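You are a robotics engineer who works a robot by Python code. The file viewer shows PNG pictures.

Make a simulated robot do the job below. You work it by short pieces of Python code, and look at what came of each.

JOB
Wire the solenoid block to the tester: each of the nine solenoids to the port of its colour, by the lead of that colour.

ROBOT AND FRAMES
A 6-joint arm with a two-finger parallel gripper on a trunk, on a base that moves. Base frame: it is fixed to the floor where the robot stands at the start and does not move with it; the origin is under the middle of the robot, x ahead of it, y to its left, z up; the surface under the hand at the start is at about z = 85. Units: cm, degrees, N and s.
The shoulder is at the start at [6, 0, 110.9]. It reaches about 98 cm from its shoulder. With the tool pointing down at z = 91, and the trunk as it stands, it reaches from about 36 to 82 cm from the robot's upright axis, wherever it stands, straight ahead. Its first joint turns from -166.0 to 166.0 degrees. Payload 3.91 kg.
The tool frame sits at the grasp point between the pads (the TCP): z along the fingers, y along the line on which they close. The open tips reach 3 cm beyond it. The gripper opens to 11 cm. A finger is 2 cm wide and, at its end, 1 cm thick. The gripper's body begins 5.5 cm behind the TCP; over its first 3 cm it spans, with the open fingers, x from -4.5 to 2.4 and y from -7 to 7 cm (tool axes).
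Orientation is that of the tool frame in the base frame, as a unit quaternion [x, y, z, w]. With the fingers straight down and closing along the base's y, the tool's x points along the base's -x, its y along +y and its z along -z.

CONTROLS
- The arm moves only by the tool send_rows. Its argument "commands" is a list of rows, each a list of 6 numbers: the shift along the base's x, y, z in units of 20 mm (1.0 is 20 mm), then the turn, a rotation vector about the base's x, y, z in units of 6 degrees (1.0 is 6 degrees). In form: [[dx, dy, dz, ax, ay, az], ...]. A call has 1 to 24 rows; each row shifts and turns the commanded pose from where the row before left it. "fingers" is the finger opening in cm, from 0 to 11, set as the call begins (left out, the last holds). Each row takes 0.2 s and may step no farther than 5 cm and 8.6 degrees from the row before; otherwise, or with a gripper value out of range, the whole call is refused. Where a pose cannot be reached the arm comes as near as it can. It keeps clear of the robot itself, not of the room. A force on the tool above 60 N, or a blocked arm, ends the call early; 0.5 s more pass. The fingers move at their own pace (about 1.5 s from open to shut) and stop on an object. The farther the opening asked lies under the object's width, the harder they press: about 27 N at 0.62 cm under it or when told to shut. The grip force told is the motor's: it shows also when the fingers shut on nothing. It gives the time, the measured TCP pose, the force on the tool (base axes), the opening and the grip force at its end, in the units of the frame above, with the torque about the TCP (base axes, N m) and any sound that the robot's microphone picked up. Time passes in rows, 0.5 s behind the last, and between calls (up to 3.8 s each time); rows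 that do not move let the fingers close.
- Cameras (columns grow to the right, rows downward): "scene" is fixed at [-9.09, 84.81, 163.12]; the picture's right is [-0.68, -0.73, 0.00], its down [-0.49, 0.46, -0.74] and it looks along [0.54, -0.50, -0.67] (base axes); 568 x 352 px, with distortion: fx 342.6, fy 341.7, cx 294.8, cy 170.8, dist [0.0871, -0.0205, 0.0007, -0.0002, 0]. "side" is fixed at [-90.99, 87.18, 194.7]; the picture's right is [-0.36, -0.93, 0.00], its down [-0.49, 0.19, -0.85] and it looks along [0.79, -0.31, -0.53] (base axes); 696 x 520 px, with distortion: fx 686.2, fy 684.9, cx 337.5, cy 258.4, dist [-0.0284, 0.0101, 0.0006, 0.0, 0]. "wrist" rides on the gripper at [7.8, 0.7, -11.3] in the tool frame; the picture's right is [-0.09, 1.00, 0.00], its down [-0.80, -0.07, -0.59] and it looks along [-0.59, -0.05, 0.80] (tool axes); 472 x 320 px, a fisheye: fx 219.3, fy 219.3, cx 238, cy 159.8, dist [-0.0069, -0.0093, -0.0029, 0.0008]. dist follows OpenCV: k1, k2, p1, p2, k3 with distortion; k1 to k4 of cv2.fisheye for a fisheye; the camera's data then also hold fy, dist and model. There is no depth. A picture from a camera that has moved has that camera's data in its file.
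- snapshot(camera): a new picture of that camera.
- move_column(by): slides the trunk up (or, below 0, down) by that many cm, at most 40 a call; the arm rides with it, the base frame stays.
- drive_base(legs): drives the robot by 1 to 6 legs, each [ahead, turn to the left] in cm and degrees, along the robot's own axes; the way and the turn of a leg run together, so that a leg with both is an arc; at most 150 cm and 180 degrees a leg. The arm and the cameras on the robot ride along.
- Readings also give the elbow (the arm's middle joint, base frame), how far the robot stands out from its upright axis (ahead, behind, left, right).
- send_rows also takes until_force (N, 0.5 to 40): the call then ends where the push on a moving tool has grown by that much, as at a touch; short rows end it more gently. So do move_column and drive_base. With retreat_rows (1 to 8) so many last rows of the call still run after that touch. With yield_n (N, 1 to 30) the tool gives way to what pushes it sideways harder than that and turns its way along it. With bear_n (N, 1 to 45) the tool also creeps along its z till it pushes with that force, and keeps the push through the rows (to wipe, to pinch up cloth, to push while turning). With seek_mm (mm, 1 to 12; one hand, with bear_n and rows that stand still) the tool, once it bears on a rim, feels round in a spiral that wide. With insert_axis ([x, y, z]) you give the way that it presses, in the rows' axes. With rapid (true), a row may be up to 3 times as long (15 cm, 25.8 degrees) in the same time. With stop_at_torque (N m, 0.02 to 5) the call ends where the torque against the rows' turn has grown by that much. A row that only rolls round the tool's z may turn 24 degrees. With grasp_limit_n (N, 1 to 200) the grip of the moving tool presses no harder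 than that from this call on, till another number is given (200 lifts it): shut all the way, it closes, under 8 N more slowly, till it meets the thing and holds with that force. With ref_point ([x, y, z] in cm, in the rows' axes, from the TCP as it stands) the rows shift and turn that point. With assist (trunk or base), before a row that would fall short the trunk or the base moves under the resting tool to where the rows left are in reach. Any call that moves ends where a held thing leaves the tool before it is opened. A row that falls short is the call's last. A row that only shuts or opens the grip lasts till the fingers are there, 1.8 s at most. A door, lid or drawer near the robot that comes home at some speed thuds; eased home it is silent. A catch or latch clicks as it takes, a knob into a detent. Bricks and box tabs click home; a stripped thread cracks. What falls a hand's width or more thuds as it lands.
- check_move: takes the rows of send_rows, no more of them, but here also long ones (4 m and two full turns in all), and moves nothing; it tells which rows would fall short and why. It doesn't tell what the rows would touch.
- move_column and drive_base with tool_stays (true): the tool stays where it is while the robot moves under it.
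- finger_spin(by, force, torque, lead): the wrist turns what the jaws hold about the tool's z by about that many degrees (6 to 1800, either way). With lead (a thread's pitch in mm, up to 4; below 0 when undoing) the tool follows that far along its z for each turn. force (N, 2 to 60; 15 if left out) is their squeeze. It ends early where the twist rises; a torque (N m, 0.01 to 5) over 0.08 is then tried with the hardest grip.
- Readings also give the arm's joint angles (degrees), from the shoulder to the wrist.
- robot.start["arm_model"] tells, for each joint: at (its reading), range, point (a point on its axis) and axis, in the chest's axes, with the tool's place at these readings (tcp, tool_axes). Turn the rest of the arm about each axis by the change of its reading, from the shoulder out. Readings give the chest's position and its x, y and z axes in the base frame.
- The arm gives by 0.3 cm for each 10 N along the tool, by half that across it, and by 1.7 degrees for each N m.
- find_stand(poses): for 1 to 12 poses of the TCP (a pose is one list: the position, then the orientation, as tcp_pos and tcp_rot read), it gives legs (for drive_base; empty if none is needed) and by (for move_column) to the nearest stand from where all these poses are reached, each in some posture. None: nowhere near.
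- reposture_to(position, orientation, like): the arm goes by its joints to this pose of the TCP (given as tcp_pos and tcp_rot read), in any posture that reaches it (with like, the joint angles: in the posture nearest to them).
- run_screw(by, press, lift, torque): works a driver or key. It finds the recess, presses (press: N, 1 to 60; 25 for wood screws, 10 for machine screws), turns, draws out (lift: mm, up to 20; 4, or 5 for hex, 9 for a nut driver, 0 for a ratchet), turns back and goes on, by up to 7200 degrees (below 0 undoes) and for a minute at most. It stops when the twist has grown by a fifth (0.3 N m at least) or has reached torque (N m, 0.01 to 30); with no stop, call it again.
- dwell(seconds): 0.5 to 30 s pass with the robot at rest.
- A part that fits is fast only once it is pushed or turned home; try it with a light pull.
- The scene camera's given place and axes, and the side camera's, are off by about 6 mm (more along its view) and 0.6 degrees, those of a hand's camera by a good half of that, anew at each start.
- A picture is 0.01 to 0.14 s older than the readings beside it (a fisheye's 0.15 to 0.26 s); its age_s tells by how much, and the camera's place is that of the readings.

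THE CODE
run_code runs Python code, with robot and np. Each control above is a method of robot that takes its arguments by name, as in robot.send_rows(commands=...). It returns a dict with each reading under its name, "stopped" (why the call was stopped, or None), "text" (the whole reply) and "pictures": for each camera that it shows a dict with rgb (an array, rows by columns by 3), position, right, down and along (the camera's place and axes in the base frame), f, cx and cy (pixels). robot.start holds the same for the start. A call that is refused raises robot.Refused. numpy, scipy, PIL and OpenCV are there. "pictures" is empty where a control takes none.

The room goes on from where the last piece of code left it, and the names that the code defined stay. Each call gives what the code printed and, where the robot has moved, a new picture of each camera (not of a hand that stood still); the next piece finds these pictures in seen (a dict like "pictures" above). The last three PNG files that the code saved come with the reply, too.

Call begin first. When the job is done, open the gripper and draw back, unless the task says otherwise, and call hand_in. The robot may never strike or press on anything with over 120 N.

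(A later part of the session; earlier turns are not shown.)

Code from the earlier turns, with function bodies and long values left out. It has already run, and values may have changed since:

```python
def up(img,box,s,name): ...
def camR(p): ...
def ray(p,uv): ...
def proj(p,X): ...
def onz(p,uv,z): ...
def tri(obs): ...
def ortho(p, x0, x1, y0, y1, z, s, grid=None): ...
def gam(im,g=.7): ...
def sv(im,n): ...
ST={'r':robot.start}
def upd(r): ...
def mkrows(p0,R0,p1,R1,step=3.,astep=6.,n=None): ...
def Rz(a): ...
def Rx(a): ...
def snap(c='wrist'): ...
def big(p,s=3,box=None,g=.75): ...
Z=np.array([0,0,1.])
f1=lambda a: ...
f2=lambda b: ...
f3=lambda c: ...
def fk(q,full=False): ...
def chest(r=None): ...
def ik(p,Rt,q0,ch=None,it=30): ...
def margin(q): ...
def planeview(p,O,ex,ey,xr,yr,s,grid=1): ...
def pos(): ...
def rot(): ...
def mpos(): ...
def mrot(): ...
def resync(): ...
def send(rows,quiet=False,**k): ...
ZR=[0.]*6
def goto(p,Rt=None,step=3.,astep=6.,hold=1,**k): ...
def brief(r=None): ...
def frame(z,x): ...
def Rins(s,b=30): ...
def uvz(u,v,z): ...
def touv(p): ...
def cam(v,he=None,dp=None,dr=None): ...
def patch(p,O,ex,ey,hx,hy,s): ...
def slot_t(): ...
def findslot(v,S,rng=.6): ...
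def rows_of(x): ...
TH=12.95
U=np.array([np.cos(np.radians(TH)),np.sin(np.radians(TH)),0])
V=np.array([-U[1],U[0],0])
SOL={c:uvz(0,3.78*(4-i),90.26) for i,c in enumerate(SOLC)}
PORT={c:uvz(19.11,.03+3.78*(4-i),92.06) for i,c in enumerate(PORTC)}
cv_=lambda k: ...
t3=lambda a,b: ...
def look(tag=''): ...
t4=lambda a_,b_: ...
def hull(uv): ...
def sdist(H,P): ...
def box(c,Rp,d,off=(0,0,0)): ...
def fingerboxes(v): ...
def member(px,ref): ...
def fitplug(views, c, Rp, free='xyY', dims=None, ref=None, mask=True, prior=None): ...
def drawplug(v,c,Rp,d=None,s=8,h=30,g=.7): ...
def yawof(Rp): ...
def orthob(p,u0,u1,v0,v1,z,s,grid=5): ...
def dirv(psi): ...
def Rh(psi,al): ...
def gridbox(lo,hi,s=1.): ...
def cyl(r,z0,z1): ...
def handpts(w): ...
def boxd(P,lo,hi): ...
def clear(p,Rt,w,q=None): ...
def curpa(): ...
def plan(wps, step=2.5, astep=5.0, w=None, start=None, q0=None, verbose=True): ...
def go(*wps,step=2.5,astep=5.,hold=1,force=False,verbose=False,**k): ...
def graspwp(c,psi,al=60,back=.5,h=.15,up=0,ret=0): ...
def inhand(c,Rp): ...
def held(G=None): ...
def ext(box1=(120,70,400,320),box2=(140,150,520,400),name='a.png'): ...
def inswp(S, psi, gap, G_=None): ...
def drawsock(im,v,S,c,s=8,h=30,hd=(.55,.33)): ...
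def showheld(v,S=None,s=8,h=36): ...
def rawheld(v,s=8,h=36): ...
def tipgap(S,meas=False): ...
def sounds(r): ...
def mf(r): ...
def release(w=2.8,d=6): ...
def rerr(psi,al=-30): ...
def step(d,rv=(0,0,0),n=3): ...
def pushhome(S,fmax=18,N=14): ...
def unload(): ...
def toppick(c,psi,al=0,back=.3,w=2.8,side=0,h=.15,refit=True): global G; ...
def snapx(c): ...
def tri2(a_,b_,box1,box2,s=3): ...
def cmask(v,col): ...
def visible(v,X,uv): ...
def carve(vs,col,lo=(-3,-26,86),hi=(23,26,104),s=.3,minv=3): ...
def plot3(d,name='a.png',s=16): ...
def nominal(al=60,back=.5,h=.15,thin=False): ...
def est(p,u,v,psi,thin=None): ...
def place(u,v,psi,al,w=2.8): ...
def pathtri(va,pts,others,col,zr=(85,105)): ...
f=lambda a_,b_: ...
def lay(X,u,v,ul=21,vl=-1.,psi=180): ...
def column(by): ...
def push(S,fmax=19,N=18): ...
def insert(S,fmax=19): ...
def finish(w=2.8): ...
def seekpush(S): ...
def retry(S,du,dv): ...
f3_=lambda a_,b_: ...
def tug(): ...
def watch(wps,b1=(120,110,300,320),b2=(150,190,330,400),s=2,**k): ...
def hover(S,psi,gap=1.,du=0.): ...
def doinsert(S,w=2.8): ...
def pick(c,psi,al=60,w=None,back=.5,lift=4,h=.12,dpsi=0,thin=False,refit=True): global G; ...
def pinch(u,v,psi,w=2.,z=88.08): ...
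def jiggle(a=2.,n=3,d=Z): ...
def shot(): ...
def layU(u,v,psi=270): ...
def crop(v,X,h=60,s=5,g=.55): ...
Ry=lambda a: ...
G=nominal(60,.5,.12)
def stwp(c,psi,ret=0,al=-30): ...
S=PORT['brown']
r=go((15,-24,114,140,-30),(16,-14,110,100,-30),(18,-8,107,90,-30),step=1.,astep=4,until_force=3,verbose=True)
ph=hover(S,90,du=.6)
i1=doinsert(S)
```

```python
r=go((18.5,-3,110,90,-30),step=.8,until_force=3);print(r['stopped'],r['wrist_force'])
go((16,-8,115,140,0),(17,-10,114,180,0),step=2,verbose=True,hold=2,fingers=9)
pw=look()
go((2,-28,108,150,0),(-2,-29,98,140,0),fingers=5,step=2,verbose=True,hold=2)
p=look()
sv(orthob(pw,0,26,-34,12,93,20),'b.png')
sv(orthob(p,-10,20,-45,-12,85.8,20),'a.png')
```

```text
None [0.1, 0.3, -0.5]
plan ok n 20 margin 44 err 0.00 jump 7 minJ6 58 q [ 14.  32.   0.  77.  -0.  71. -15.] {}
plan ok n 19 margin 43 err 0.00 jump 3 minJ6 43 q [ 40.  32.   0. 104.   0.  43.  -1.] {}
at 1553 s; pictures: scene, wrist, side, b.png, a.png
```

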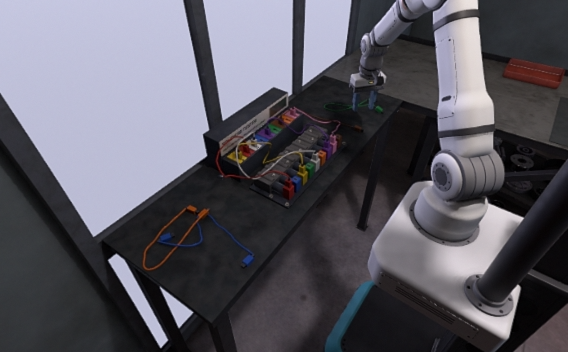

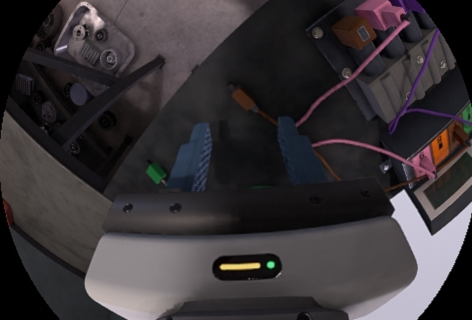

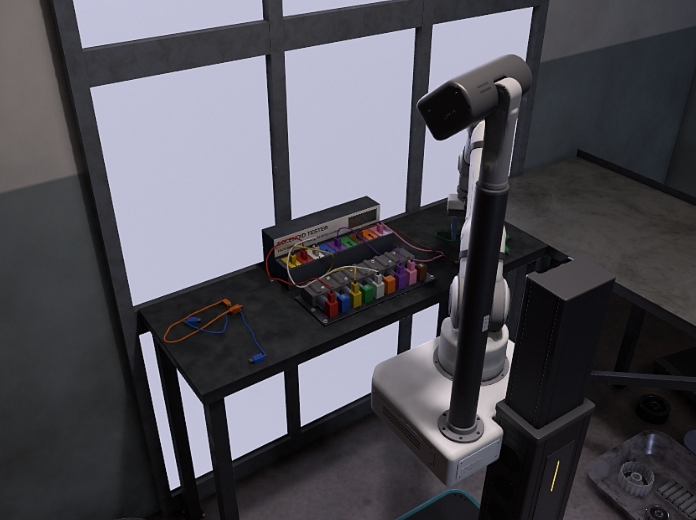

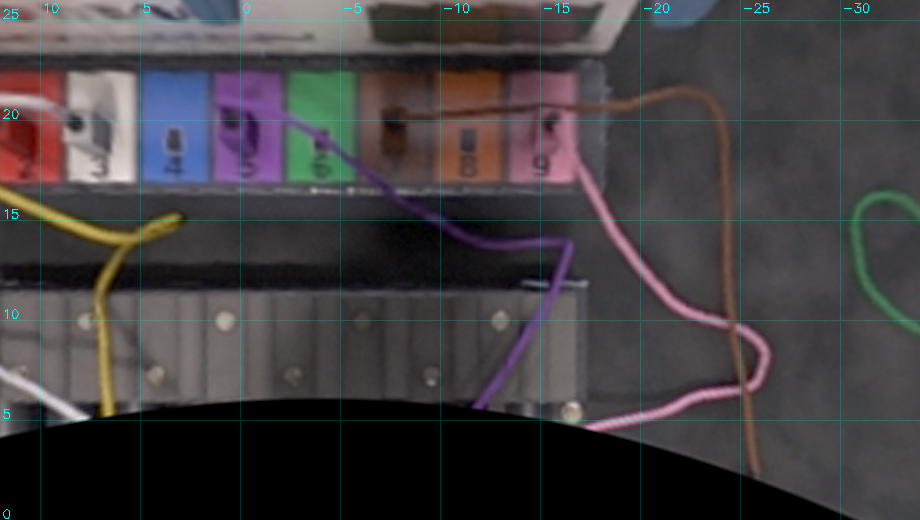

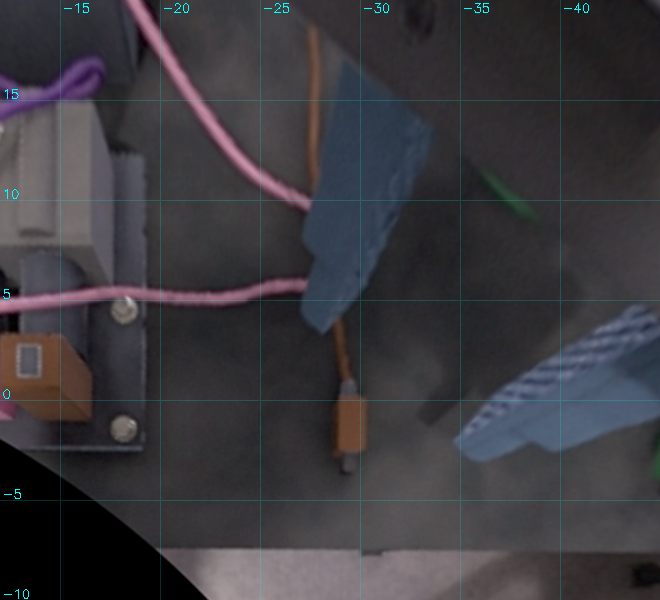

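```python
c,psi,thin=est(p,-1.2,-29.5,178)
go((7,-29,98,180,0),fingers=9,step=2,verbose=True,hold=2);p2=look()
c,psi,thin=est([p,p2],-1.2,-29.5,178)
sv(np.hstack([drawplug(v_,c,Rz(TH+psi)*Rx(90*thin),s=6,h=30) for v_ in(p,p2)]),'c.png')
sv(np.hstack([big(p2,3,(160,0,360,200),.6),crop(pw,uvz(8,-26,88),50,6)[0]]),'a.png')
```

```text
plug flat [ -1.39 -29.46  85.62] 171.2 0.264
plug thin [ -1.46 -29.42  85.81] 178.4 0.165
plan ok n 9 margin 44 err 0.00 jump 4 minJ6 44 q [ 34.  40.   0.  89.   0.  51. -36.] {}
plug flat [ -1.43 -29.42  85.62] 175.2 0.231
plug thin [ -1.45 -29.41  85.81] 178.2 0.142
at 1556 s; pictures: scene, wrist, side, c.png, a.png
```

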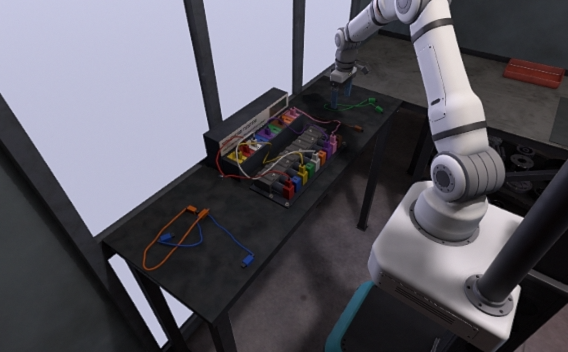

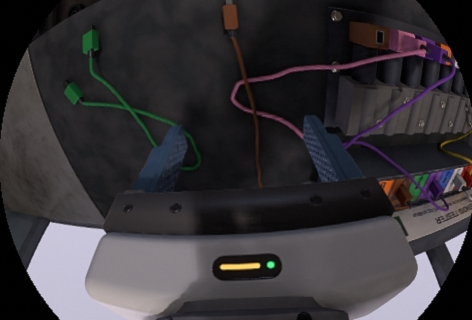

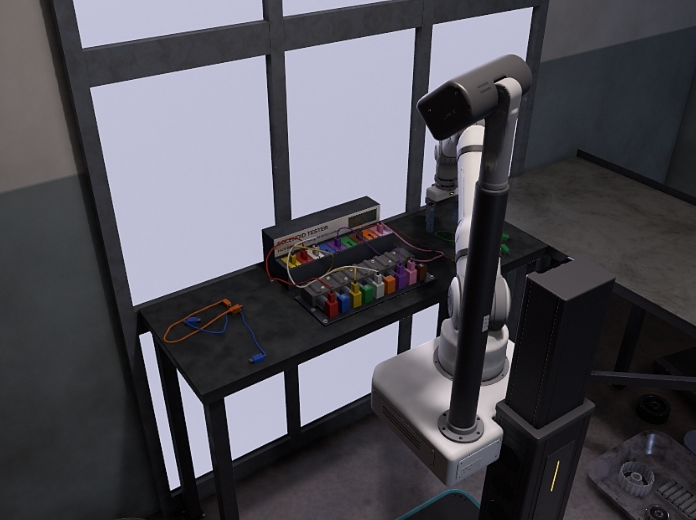

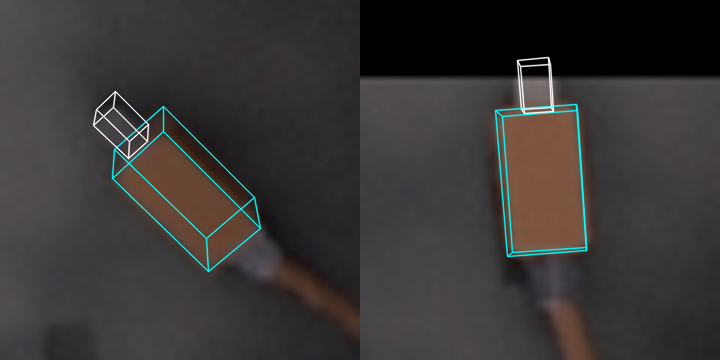

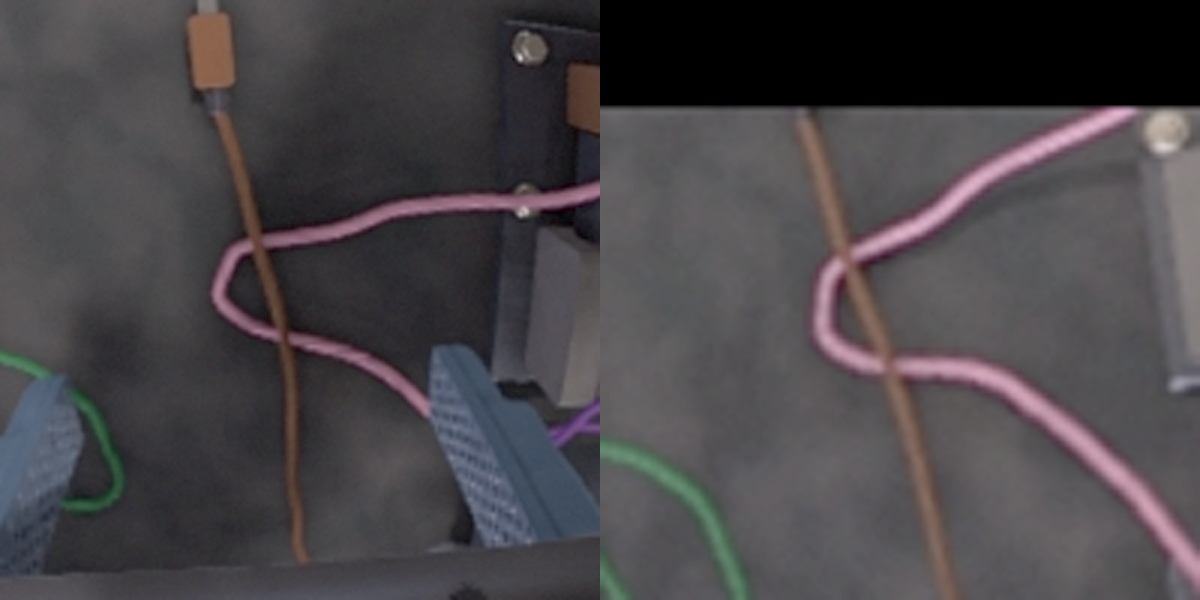

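```python
def toppick2(c,psi,thin,al=0,back=.3,h=.15):
    global G
    R0=Rz(TH+psi)*Rx(90*thin);w=2.5 if thin else 2.8
    go(graspwp(c,psi,al,back,up=3),fingers=5,hold=2);p=look()
    c1,Rp,d,e=fitplug([p],c,R0,'xy');print('refit',touv(c1)-touv(c),round(e,3));i0=drawplug(p,c1,Rp,s=6,h=28)
    if np.linalg.norm(c1-c)>.6: sv(i0,'b.png');raise RuntimeError('plug not where expected')
    c=c1
    go(graspwp(c,psi,al,back,up=2),fingers=w,hold=3)
    r=go(graspwp(c,psi,al,back,h),step=.3,until_force=3);G=nominal(al,back,h,thin);p1=look()
    sv(np.hstack([i0,showheld(p1,s=6,h=28)]),'b.png')
    if r['stopped']: brief();raise RuntimeError('touched')
    r=send([ZR]*3,fingers=0);print('w',r['width'])
toppick2(c,178,True)
goto(pos()+2*Z,step=1)
place(-3,-29.5,90,0,w=2.6)
go(graspwp(uvz(-3,-29.5,0),90,20,up=5),fingers=5,hold=2)
p=look()
c,psi,thin=est(p,-3,-29.5,90)
sv(np.hstack([drawplug(p,c,Rz(TH+psi)*Rx(90*thin),s=6,h=34)]),'a.png')
```

```text
refit [-0.09 -0.04  0.  ] 0.199
w 1.2
plug flat [ -2.94 -29.77  85.62] 92.1 0.215
plug thin [ -2.93 -29.7   85.81] 93.9 0.226
at 1572 s; pictures: scene, wrist, side, b.png, a.png
```

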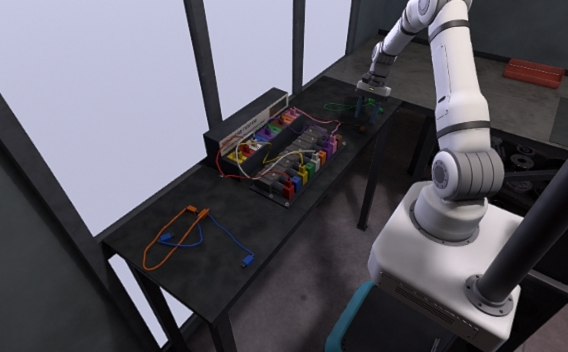

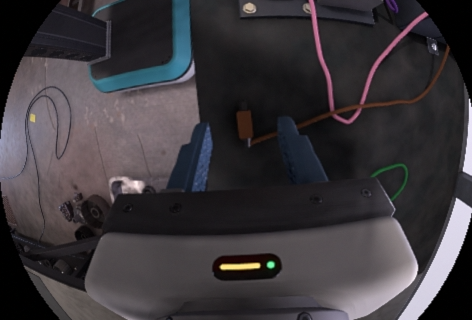

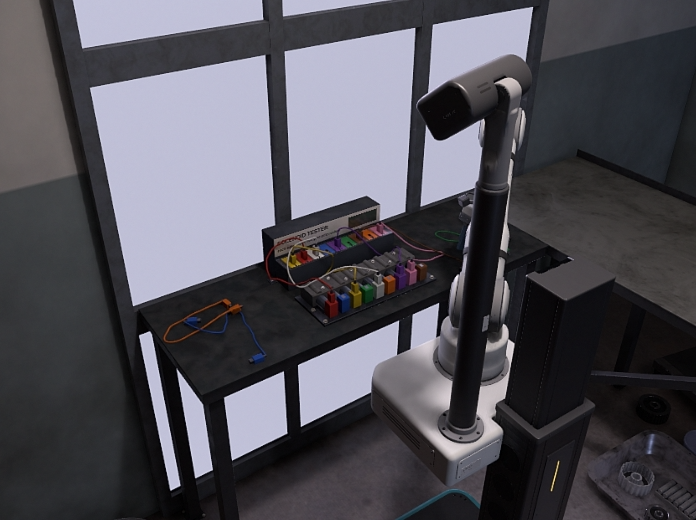

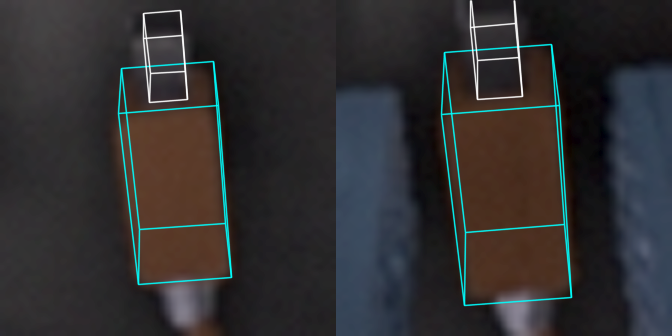

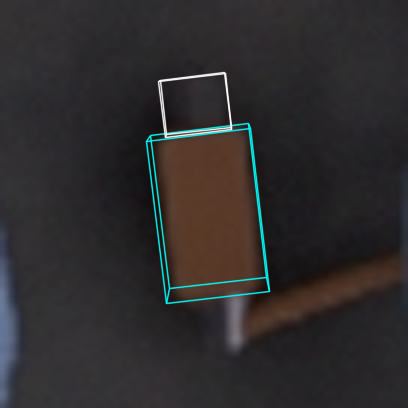

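```python
c,psi,thin=est(p,-3,-29.6,91,thin=True)
pick(c,92,60,thin=True)
```

```text
plug thin [ -2.93 -29.7   85.81] 93.9 0.225
refit [ 0. -0.  0.] 0.241
held w 1.21 27.0
at 1580 s; pictures: scene, wrist, side, c.png
```

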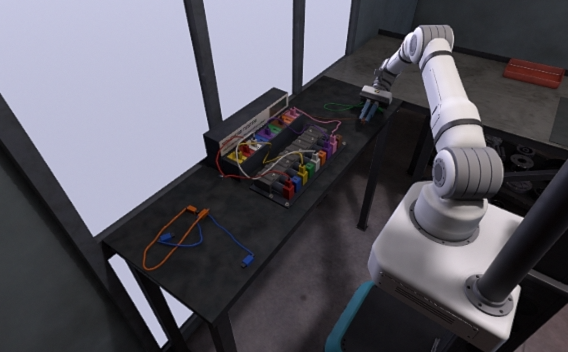

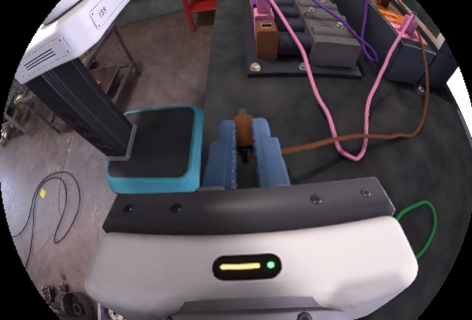

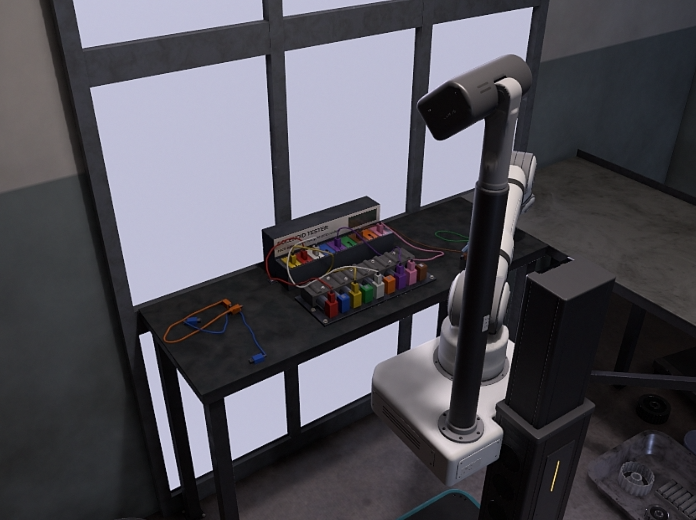

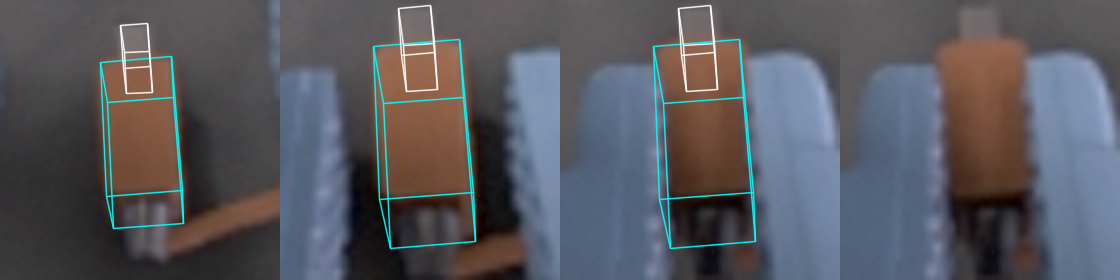

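```python
S=SOL['brown']
r=go((-1,-28,98,100,35),(2,-24,105,140,0),(2,-20,106,180,0),step=1.2,astep=4,until_force=3,verbose=True);print(r['stopped'])
column(-28)
plan([(2,-18,105,180,-30),inswp(S+.6*U,180,8),inswp(S,180,1),inswp(S,180,-1)])
```

```text
plan ok n 31 margin 16 err 0.00 jump 4 minJ6 52 q [ 29.  23.   0. 105.  -0.  52. -31.] {}
None
col [0.56, 16.87, 83.29] None [ 0.05 -0.03 -0.07]
plan ok n 13 margin 27 err 0.00 jump 5 minJ6 43 q [ 34.  -4.   0. 119.  25.  43. -50.] {'fing-block': 0.4}
at 1595 s; pictures: scene, wrist, side
```

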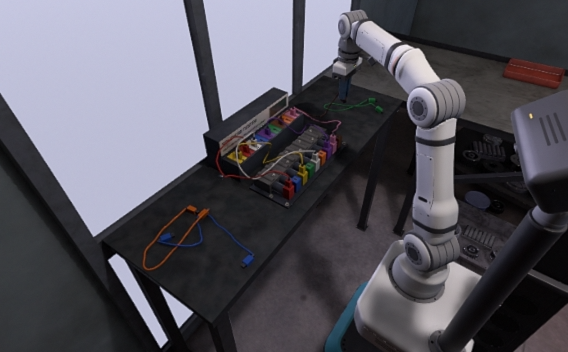

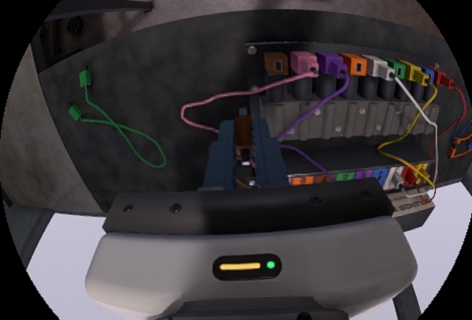

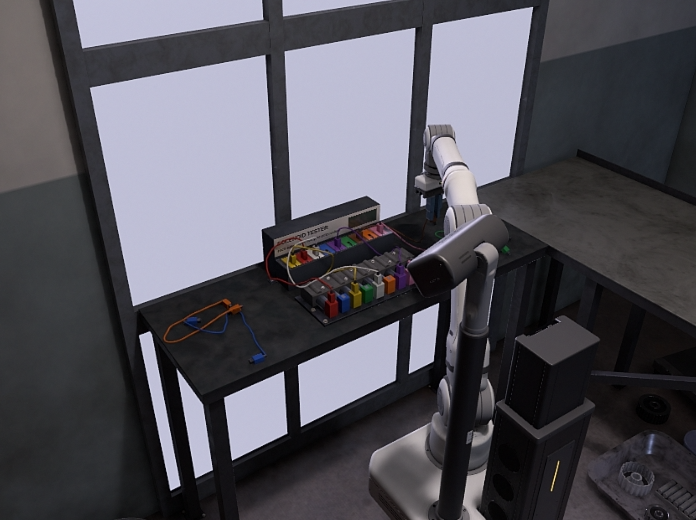

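```python
r=go((0,-17,105,180,-30),step=1.2,astep=4,until_force=3);print(r['stopped'])
ph=hover(S,180,du=0);print(ST['r']['wrist_force'])
```

```text
None
plan ok n 3 margin 41 err 0.01 jump 2 minJ6 57 q [ 34.  -7.   0. 106.  20.  57. -43.] {}
[0.8, 1.1, -0.7]
at 1601 s; pictures: scene, wrist, side, b.png
```

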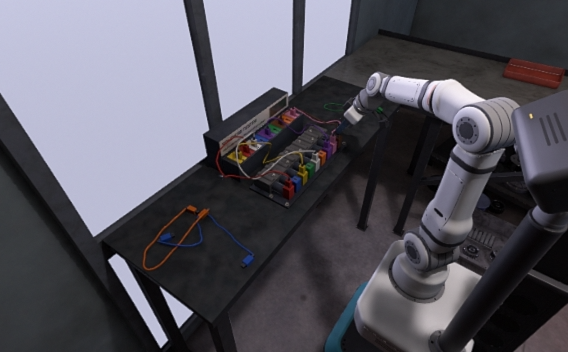

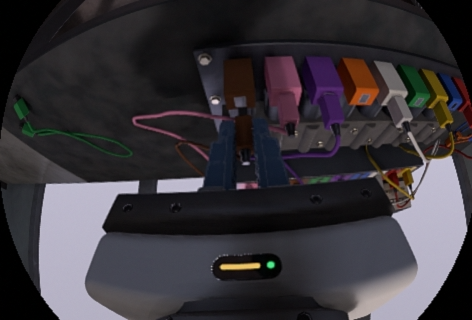

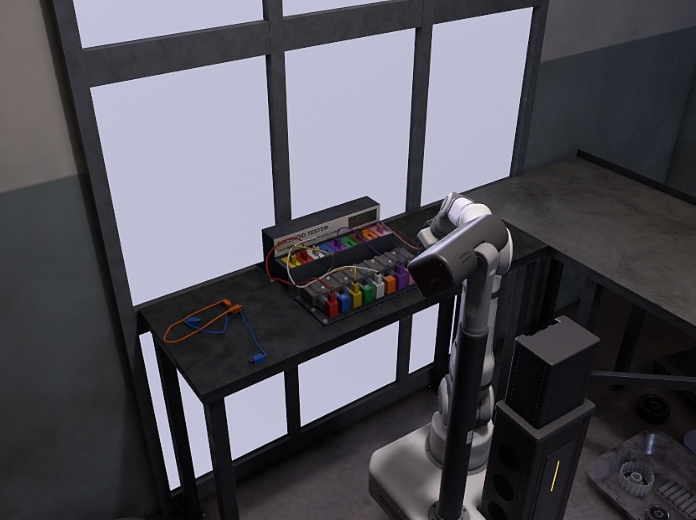

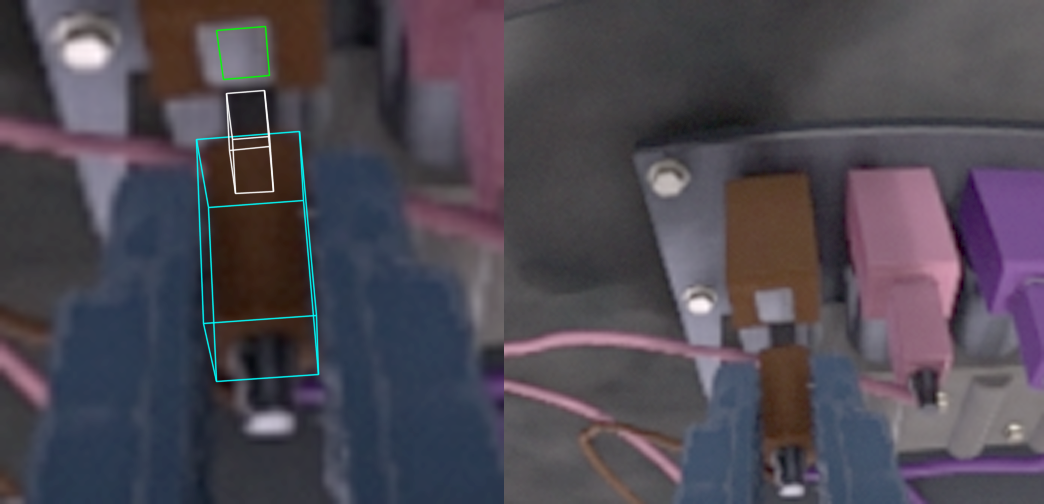

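```python
goto(pos()-.08*V)
i1=doinsert(S,w=2.5)
sv(i1,'a.png')
```

```text
touch [ 0.05 -0.16 -0.21] [-0.5, -1.0, -0.8] []
-0.21:0,-1,2 -0.25:2,-2,5 -0.29:1,-0,5 -0.34:0,0,7 -0.42:-1,2,8 -0.43:1,0,9 -0.57:0,1,11 -0.56:-0,2,12 -0.86:0,1,10 [ 0.07 -0.13 -0.86] ['heard: snap']
tug [0.4, -4.2] rise -0.10 []
at 1622 s; pictures: scene, wrist, side, a.png
```

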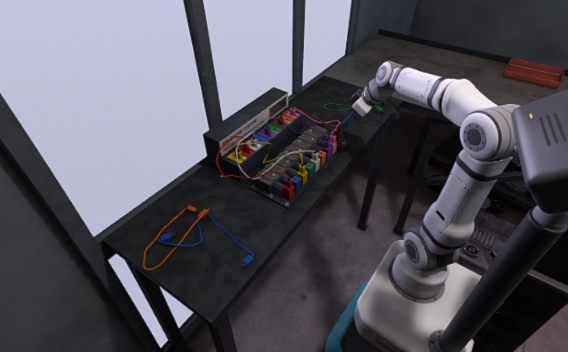

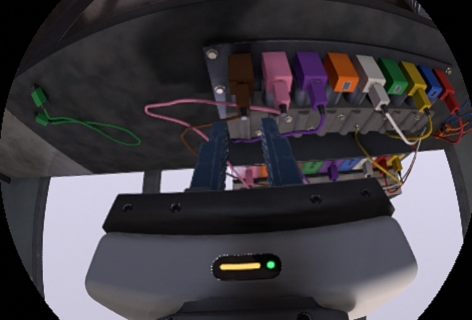

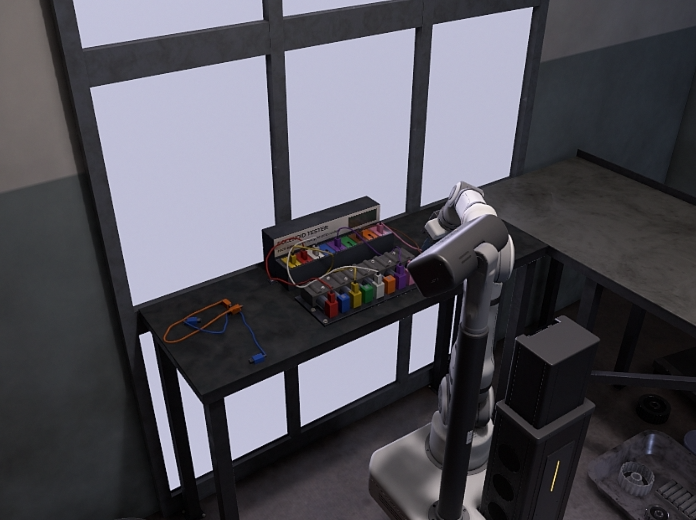

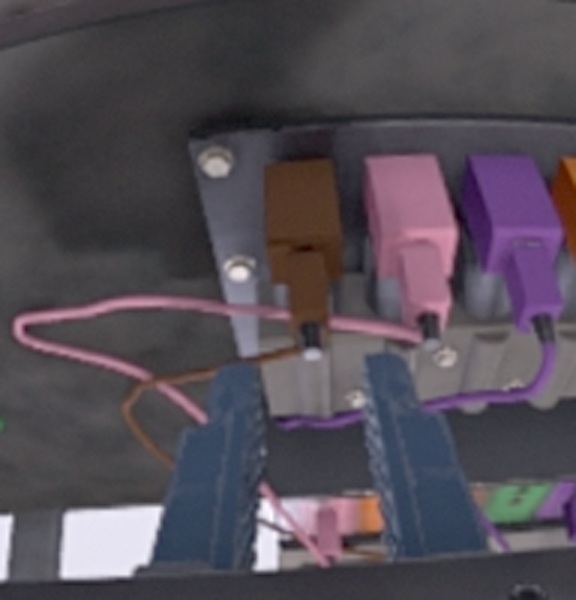

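```python
go((-1,-15,108,180,-25),(6,-12,112,180,0),step=1.5,verbose=True)
column(28);print(ST['r']['chest position'])
go((12,-8,116,180,0),step=2,hold=2,fingers=9);pw=look()
go((14,25,116,180,0),(15,41,100,180,0),step=2.5,verbose=True,hold=2,fingers=11)
pa=look()
sv(orthob(pw,-4,26,-34,20,93,18),'b.png')
sv(orthob(pa,4,30,28,58,85.8,28),'a.png')
```

```text
plan ok n 13 margin 12 err 0.00 jump 7 minJ6 55 q [ 19.  18.   0.  59.  -0. 103. -21.] {}
col [0.65, 16.84, 110.93] None [-0.16  0.08 -0.19]
[0.64, 16.84, 110.92]
plan ok n 24 margin 43 err 0.00 jump 3 minJ6 61 q [-33.  48.   0.  71.   0.  61.  32.] {}
at 1637 s; pictures: scene, wrist, side, b.png, a.png
```

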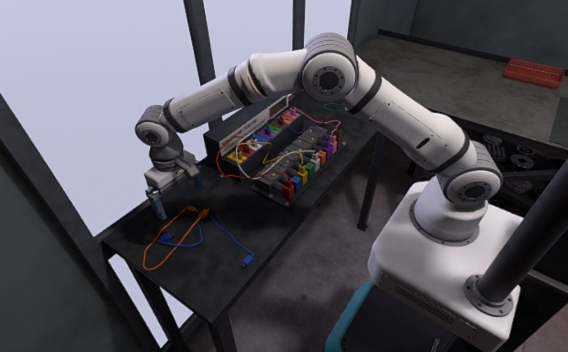

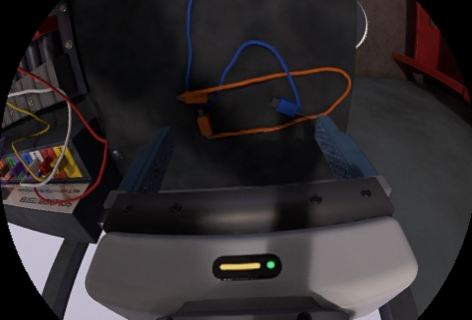

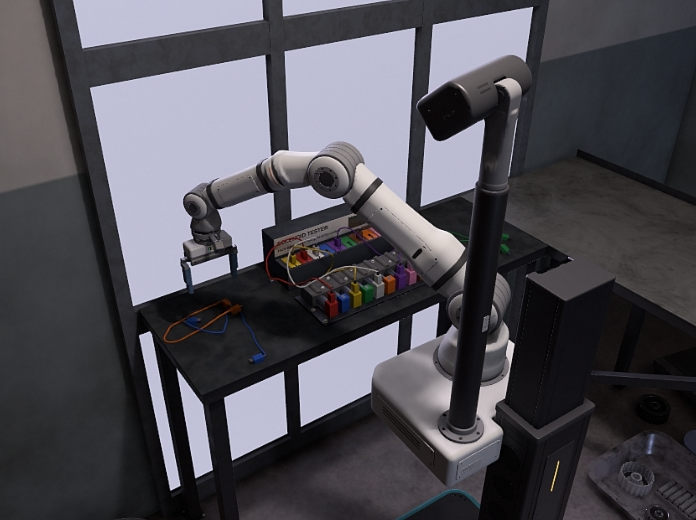

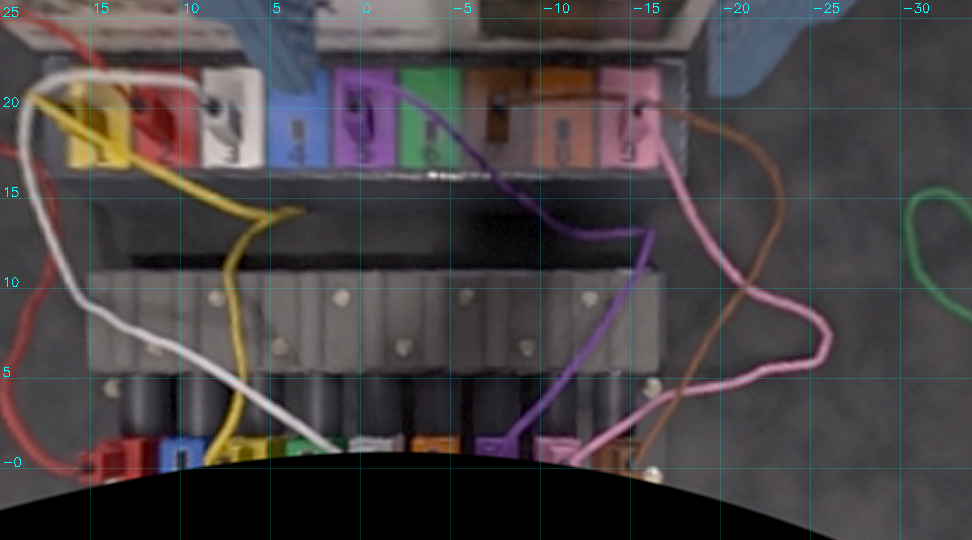

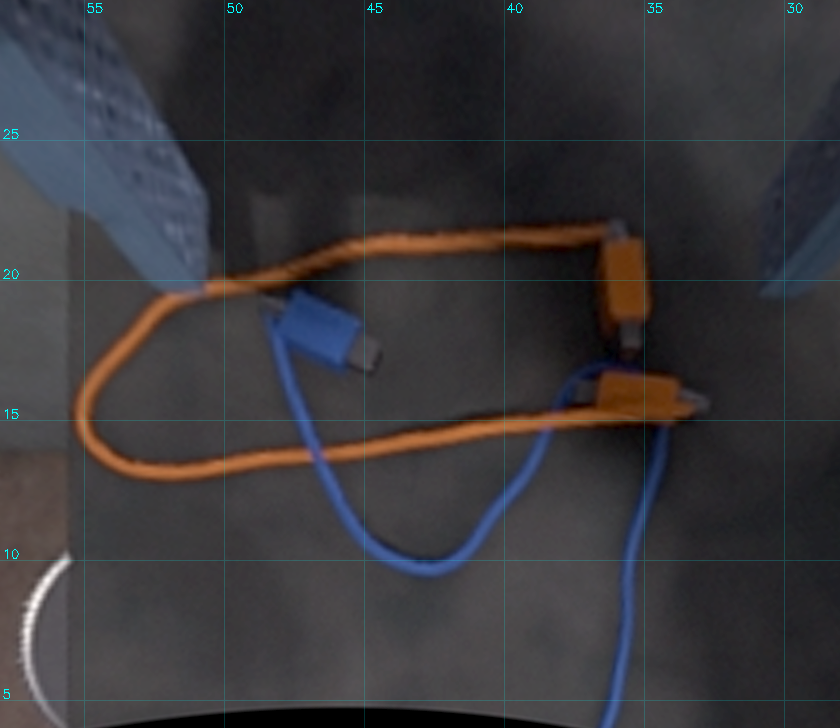

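```python
c,psi,thin=est([pa],18.2,46.5,242)
go(graspwp(c,psi,0,-1.0,up=3),fingers=5,hold=2,verbose=True);p=look()
c,psi,thin=est([pa,p],18.2,46.5,242)
sv(np.hstack([drawplug(v_,c,Rz(TH+psi)*Rx(90*thin),s=6,h=36) for v_ in(pa,p)]),'a.png')
```

```text
plug flat [18.24 46.72 85.62] 247.2 0.214
plug thin [18.13 46.78 85.81] 256.5 0.305
plan ok n 14 margin 54 err 0.01 jump 5 minJ6 61 q [-35.  62.   0.  57.  -0.  61. -33.] {}
plug flat [18.21 46.62 85.62] 243.9 0.291
plug thin [18.03 46.88 85.81] 284.0 0.371
at 1641 s; pictures: scene, wrist, side, a.png
```

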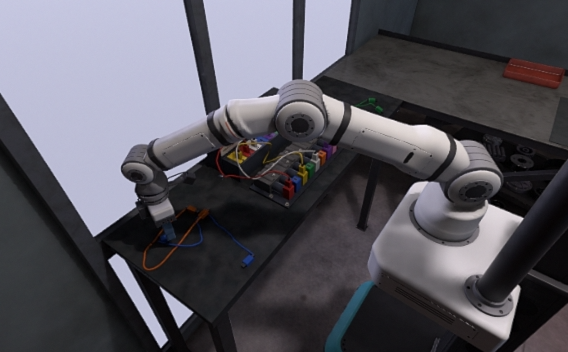

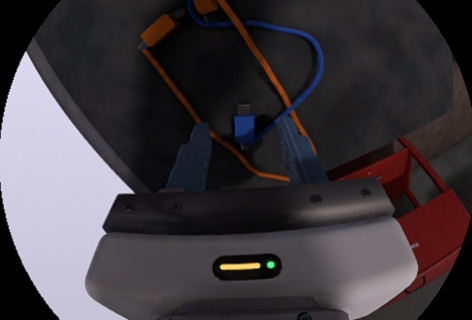

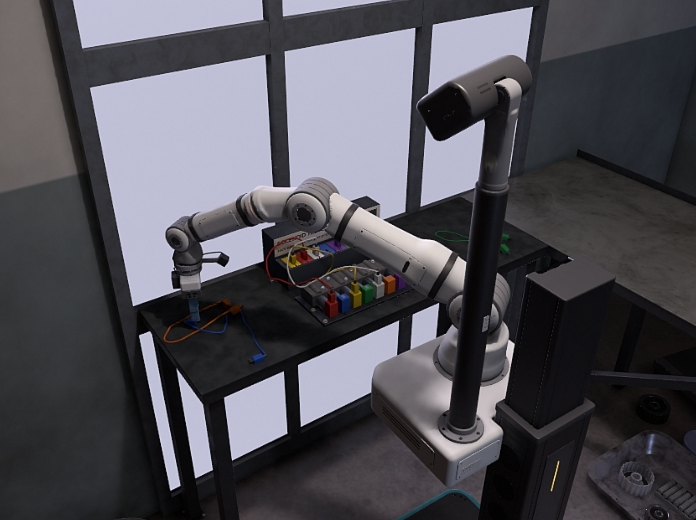

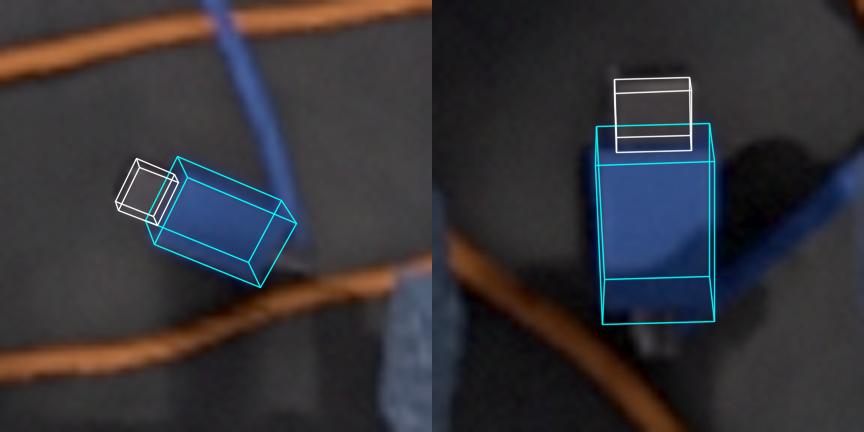

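```python
go(graspwp(c,244,0,-.9,up=2),fingers=2.4,hold=3)
r=go(graspwp(c,244,0,-.9,.3),step=.3,until_force=3);print(r['stopped'])
r=send([ZR]*4,fingers=0);print(r['width'],r['grasp_force'])
i0=big(look(),3,(170,60,320,200),.6)
u_,v_,z_=touv(pos())
r=watch([(u_-2,v_+.5,93,240,0),(10,48,94,220,0),(3,47,92,190,0)],b1=(120,170,280,300),s=3)
sv(np.hstack([i0,big(look(),3,(170,60,320,200),.6)]),'b.png')
```

```text
None
1.48 27.0
(np.float64(15.702833833683012), np.float64(46.06339164756185), 93, 240, 0) [0.2, 0.7, 0.0] False 1.48
(10, 48, 94, 220, 0) [-0.1, 0.2, 0.3] False 1.48
(3, 47, 92, 190, 0) [-1.1, 0.3, -0.4] False 1.48
at 1654 s; pictures: scene, wrist, side, a.png, b.png
```

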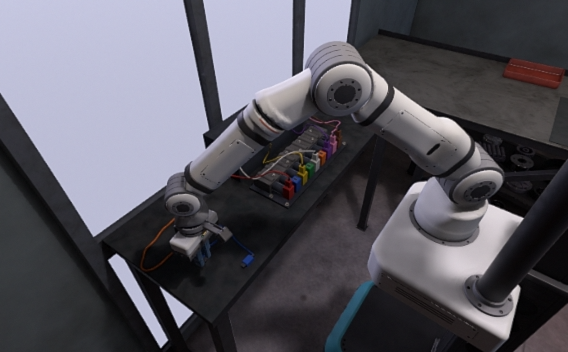

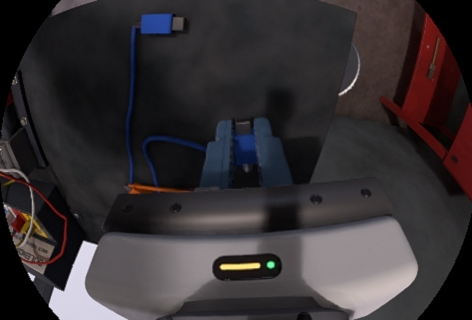

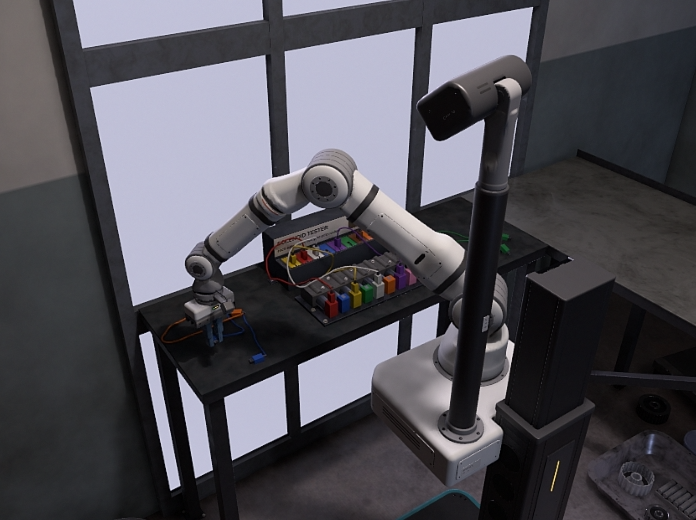

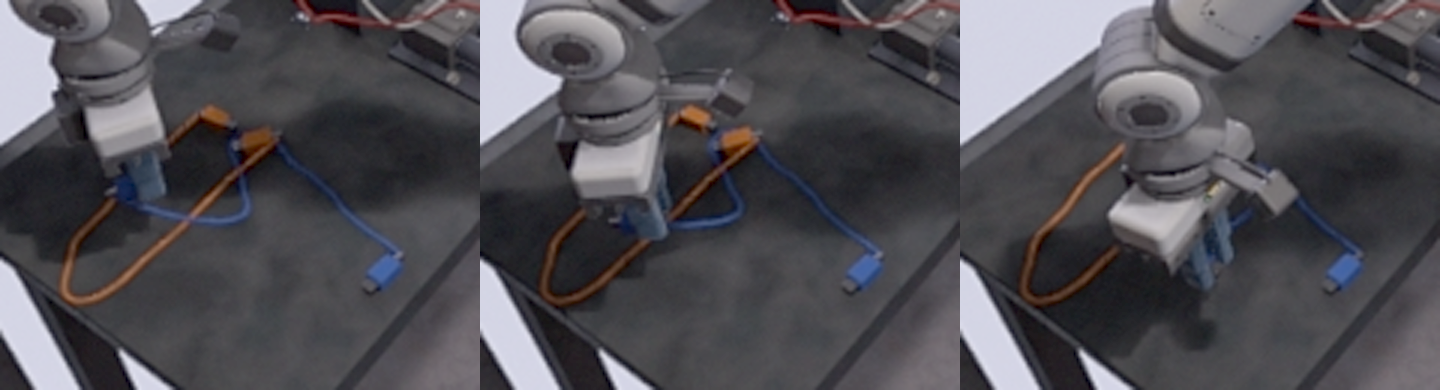

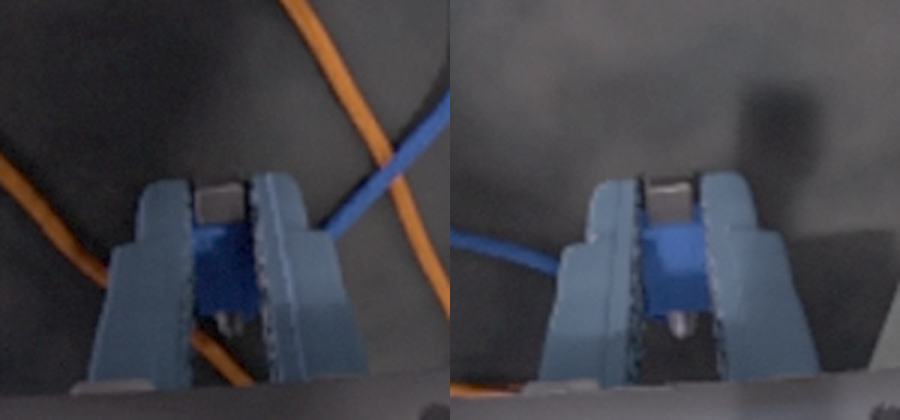

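```python
go((3,47,89.5,190,0),step=.8);r=go((3,47,88.3,190,0),step=.3,until_force=3)
send([ZR]*3,fingers=2.8);goto(pos()+8*Z,step=1.2)
go((15,40,100,180,0),step=2.5,hold=2,fingers=11);pa=look()
go((17,36,96,180,-20),step=2.5,hold=2);pb=look()
go((17,36,96,110,-20),step=2.5,hold=2,verbose=True);pc=look()
sv(orthob(pa,2,30,28,58,85.8,24),'a.png')
sv(np.hstack([crop(v,uvz(18,35,86),60,5)[0] for v in(pb,pc)]),'b.png')
```

```text
plan ok n 14 margin 52 err 0.00 jump 7 minJ6 33 q [-35.  52.   0.  71. -22.  63. 114.] {}
at 1665 s; pictures: scene, wrist, side, a.png, b.png
```

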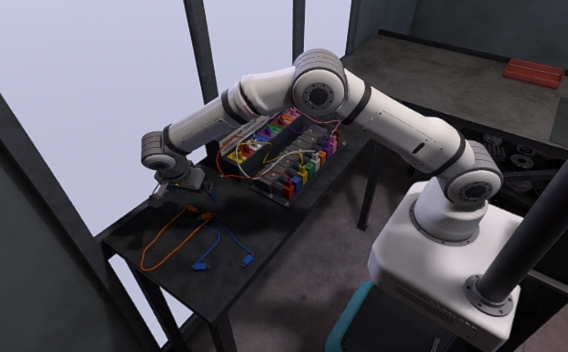

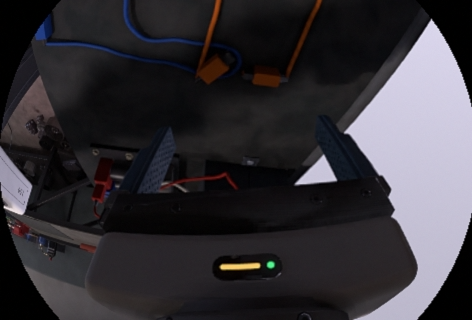

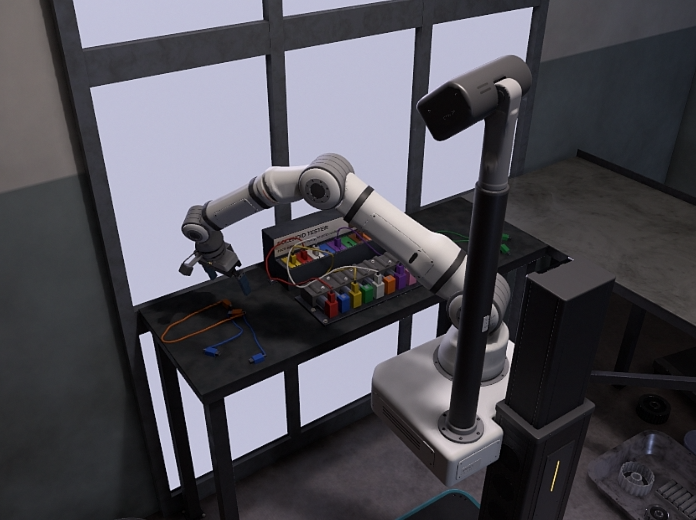

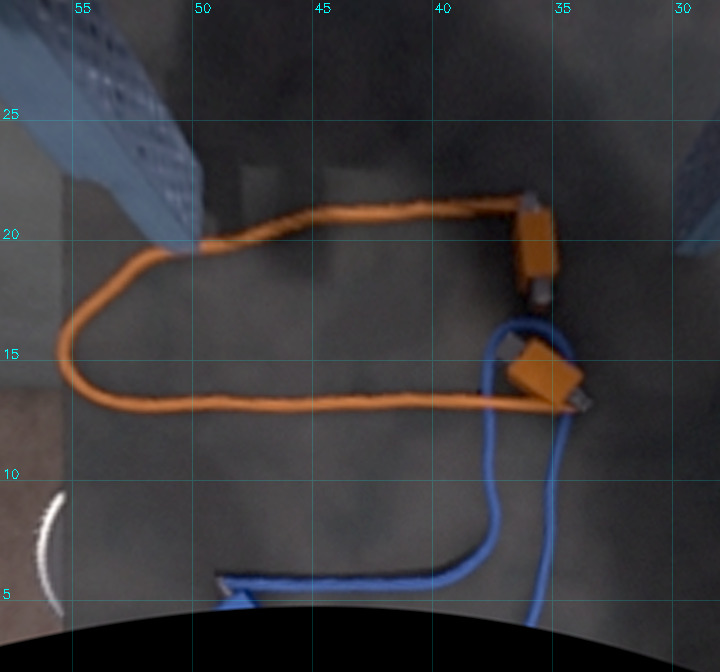

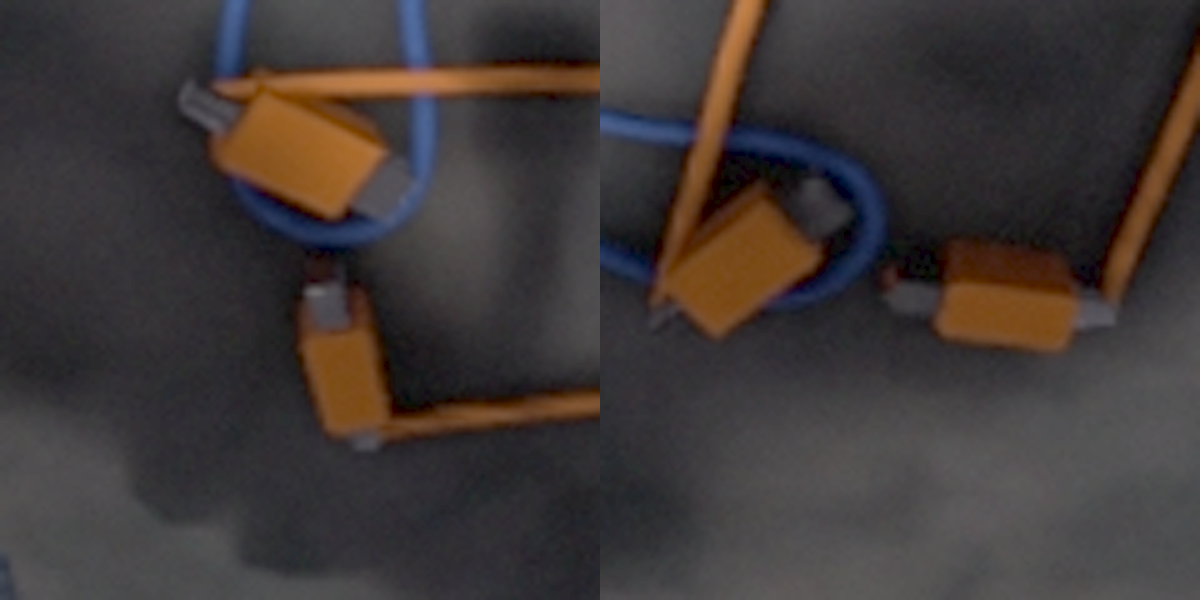

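```python
c,psi,thin=est([pa,pb,pc],19.8,35.7,185)
sv(np.hstack([drawplug(v_,c,Rz(TH+psi)*Rx(90*thin),s=6,h=30) for v_ in(pa,pb,pc)]),'a.png')
for (u,v) in((19,33),(12,29),(4,29)):
  for ps_ in (250,270,290):
    print(u,v,ps_,end=' ');cc=uvz(u,v,0);plan([(u,v,100,180,0),(u,v,100,ps_,20),graspwp(cc,ps_,60,up=6),graspwp(cc,ps_,60,up=0)])
```

```text
plug flat [19.85 35.63 85.62] 186.6 0.213
plug thin [19.73 35.69 85.81] 190.4 0.214
19 33 250 PLAN BAD n 41 margin -17 err 6.02 jump 23 minJ6 52 q [-36.  99.   0.   0. -36. 129. -43.] {'bump-bench': 1.5, 'fing-bench': 0.2}
19 33 270 PLAN BAD n 45 margin 1 err 0.64 jump 11 minJ6 52 q [-39.  96.   0.   8. -48. 113. -56.] {'bump-bench': 1.5, 'fing-bench': 0.2}
19 33 290 plan ok n 49 margin 28 err 0.00 jump 7 minJ6 52 q [-42.  74.   0.  55. -54.  86. -47.] {'bump-bench': 1.5, 'fing-bench': 0.2}
12 29 250 plan ok n 41 margin 3 err 0.00 jump 7 minJ6 47 q [-36.  80.   0.  41. -32. 110. -31.] {'bump-bench': 1.5, 'fing-bench': 0.2}
12 29 270 plan ok n 45 margin 19 err 0.00 jump 7 minJ6 47 q [-40.  71.   0.  62. -42.  93. -35.] {'bump-bench': 1.5, 'fing-bench': 0.2}
12 29 290 plan ok n 49 margin 35 err 0.00 jump 7 minJ6 47 q [-43.  64.   0.  79. -55.  78. -35.] {'bump-bench': 1.5, 'fing-bench': 0.2}
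4 29 250 plan ok n 41 margin 13 err 0.00 jump 7 minJ6 42 q [-40.  69.   0.  67. -27.  99. -21.] {'bump-bench': 1.5, 'fing-bench': 0.2}
4 29 270 plan ok n 45 margin 24 err 0.00 jump 7 minJ6 42 q [-45.  64.   0.  79. -39.  88. -26.] {'bump-bench': 1.5, 'fing-bench': 0.2}
4 29 290 plan ok n 49 margin 37 err 0.01 jump 7 minJ6 42 q [-49.  59.   0.  93. -53.  76. -26.] {'bump-bench': 1.5, 'fing-bench': 0.2}
at 1665 s; pictures: a.png
```

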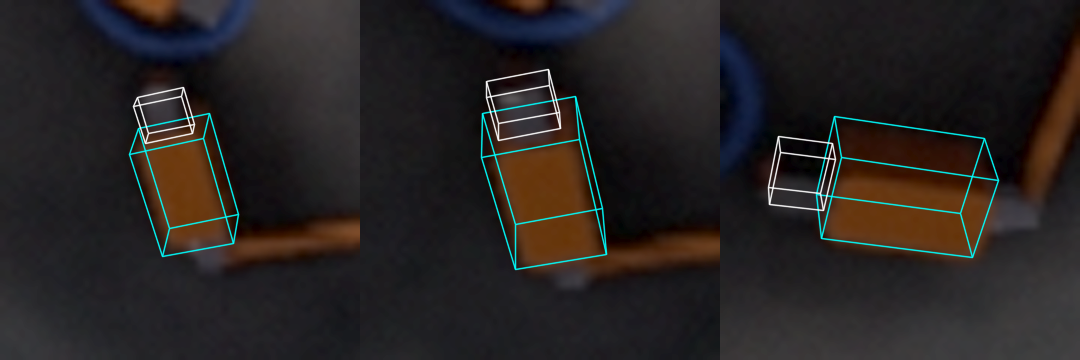

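```python
c=uvz(19.76,35.68,85.81)
go((18,36,97,187,0),step=2.5)
toppick2(c,187,True)
goto(pos()+1.5*Z,step=1)
place(20,32.5,290,0,w=2.6)
go(graspwp(uvz(20,32.5,0),290,20,up=5),fingers=5,hold=2)
p=look()
c,psi,thin=est(p,20,32.5,290)
sv(np.hstack([drawplug(p,c,Rz(TH+psi)*Rx(90*thin),s=6,h=34)]),'a.png')
```

```text
refit [0.15 0.05 0.  ] 0.333
w 1.17
STOP: stopped in row 8: the force on the tool changed by as much as was asked; the commanded pose now lies on the row's line, as far along as the tool got
plug flat [20.08 32.48 85.62] 288.3 0.137
plug thin [20.09 32.43 85.81] 288.0 0.231
at 1686 s; pictures: scene, wrist, side, b.png, a.png
```

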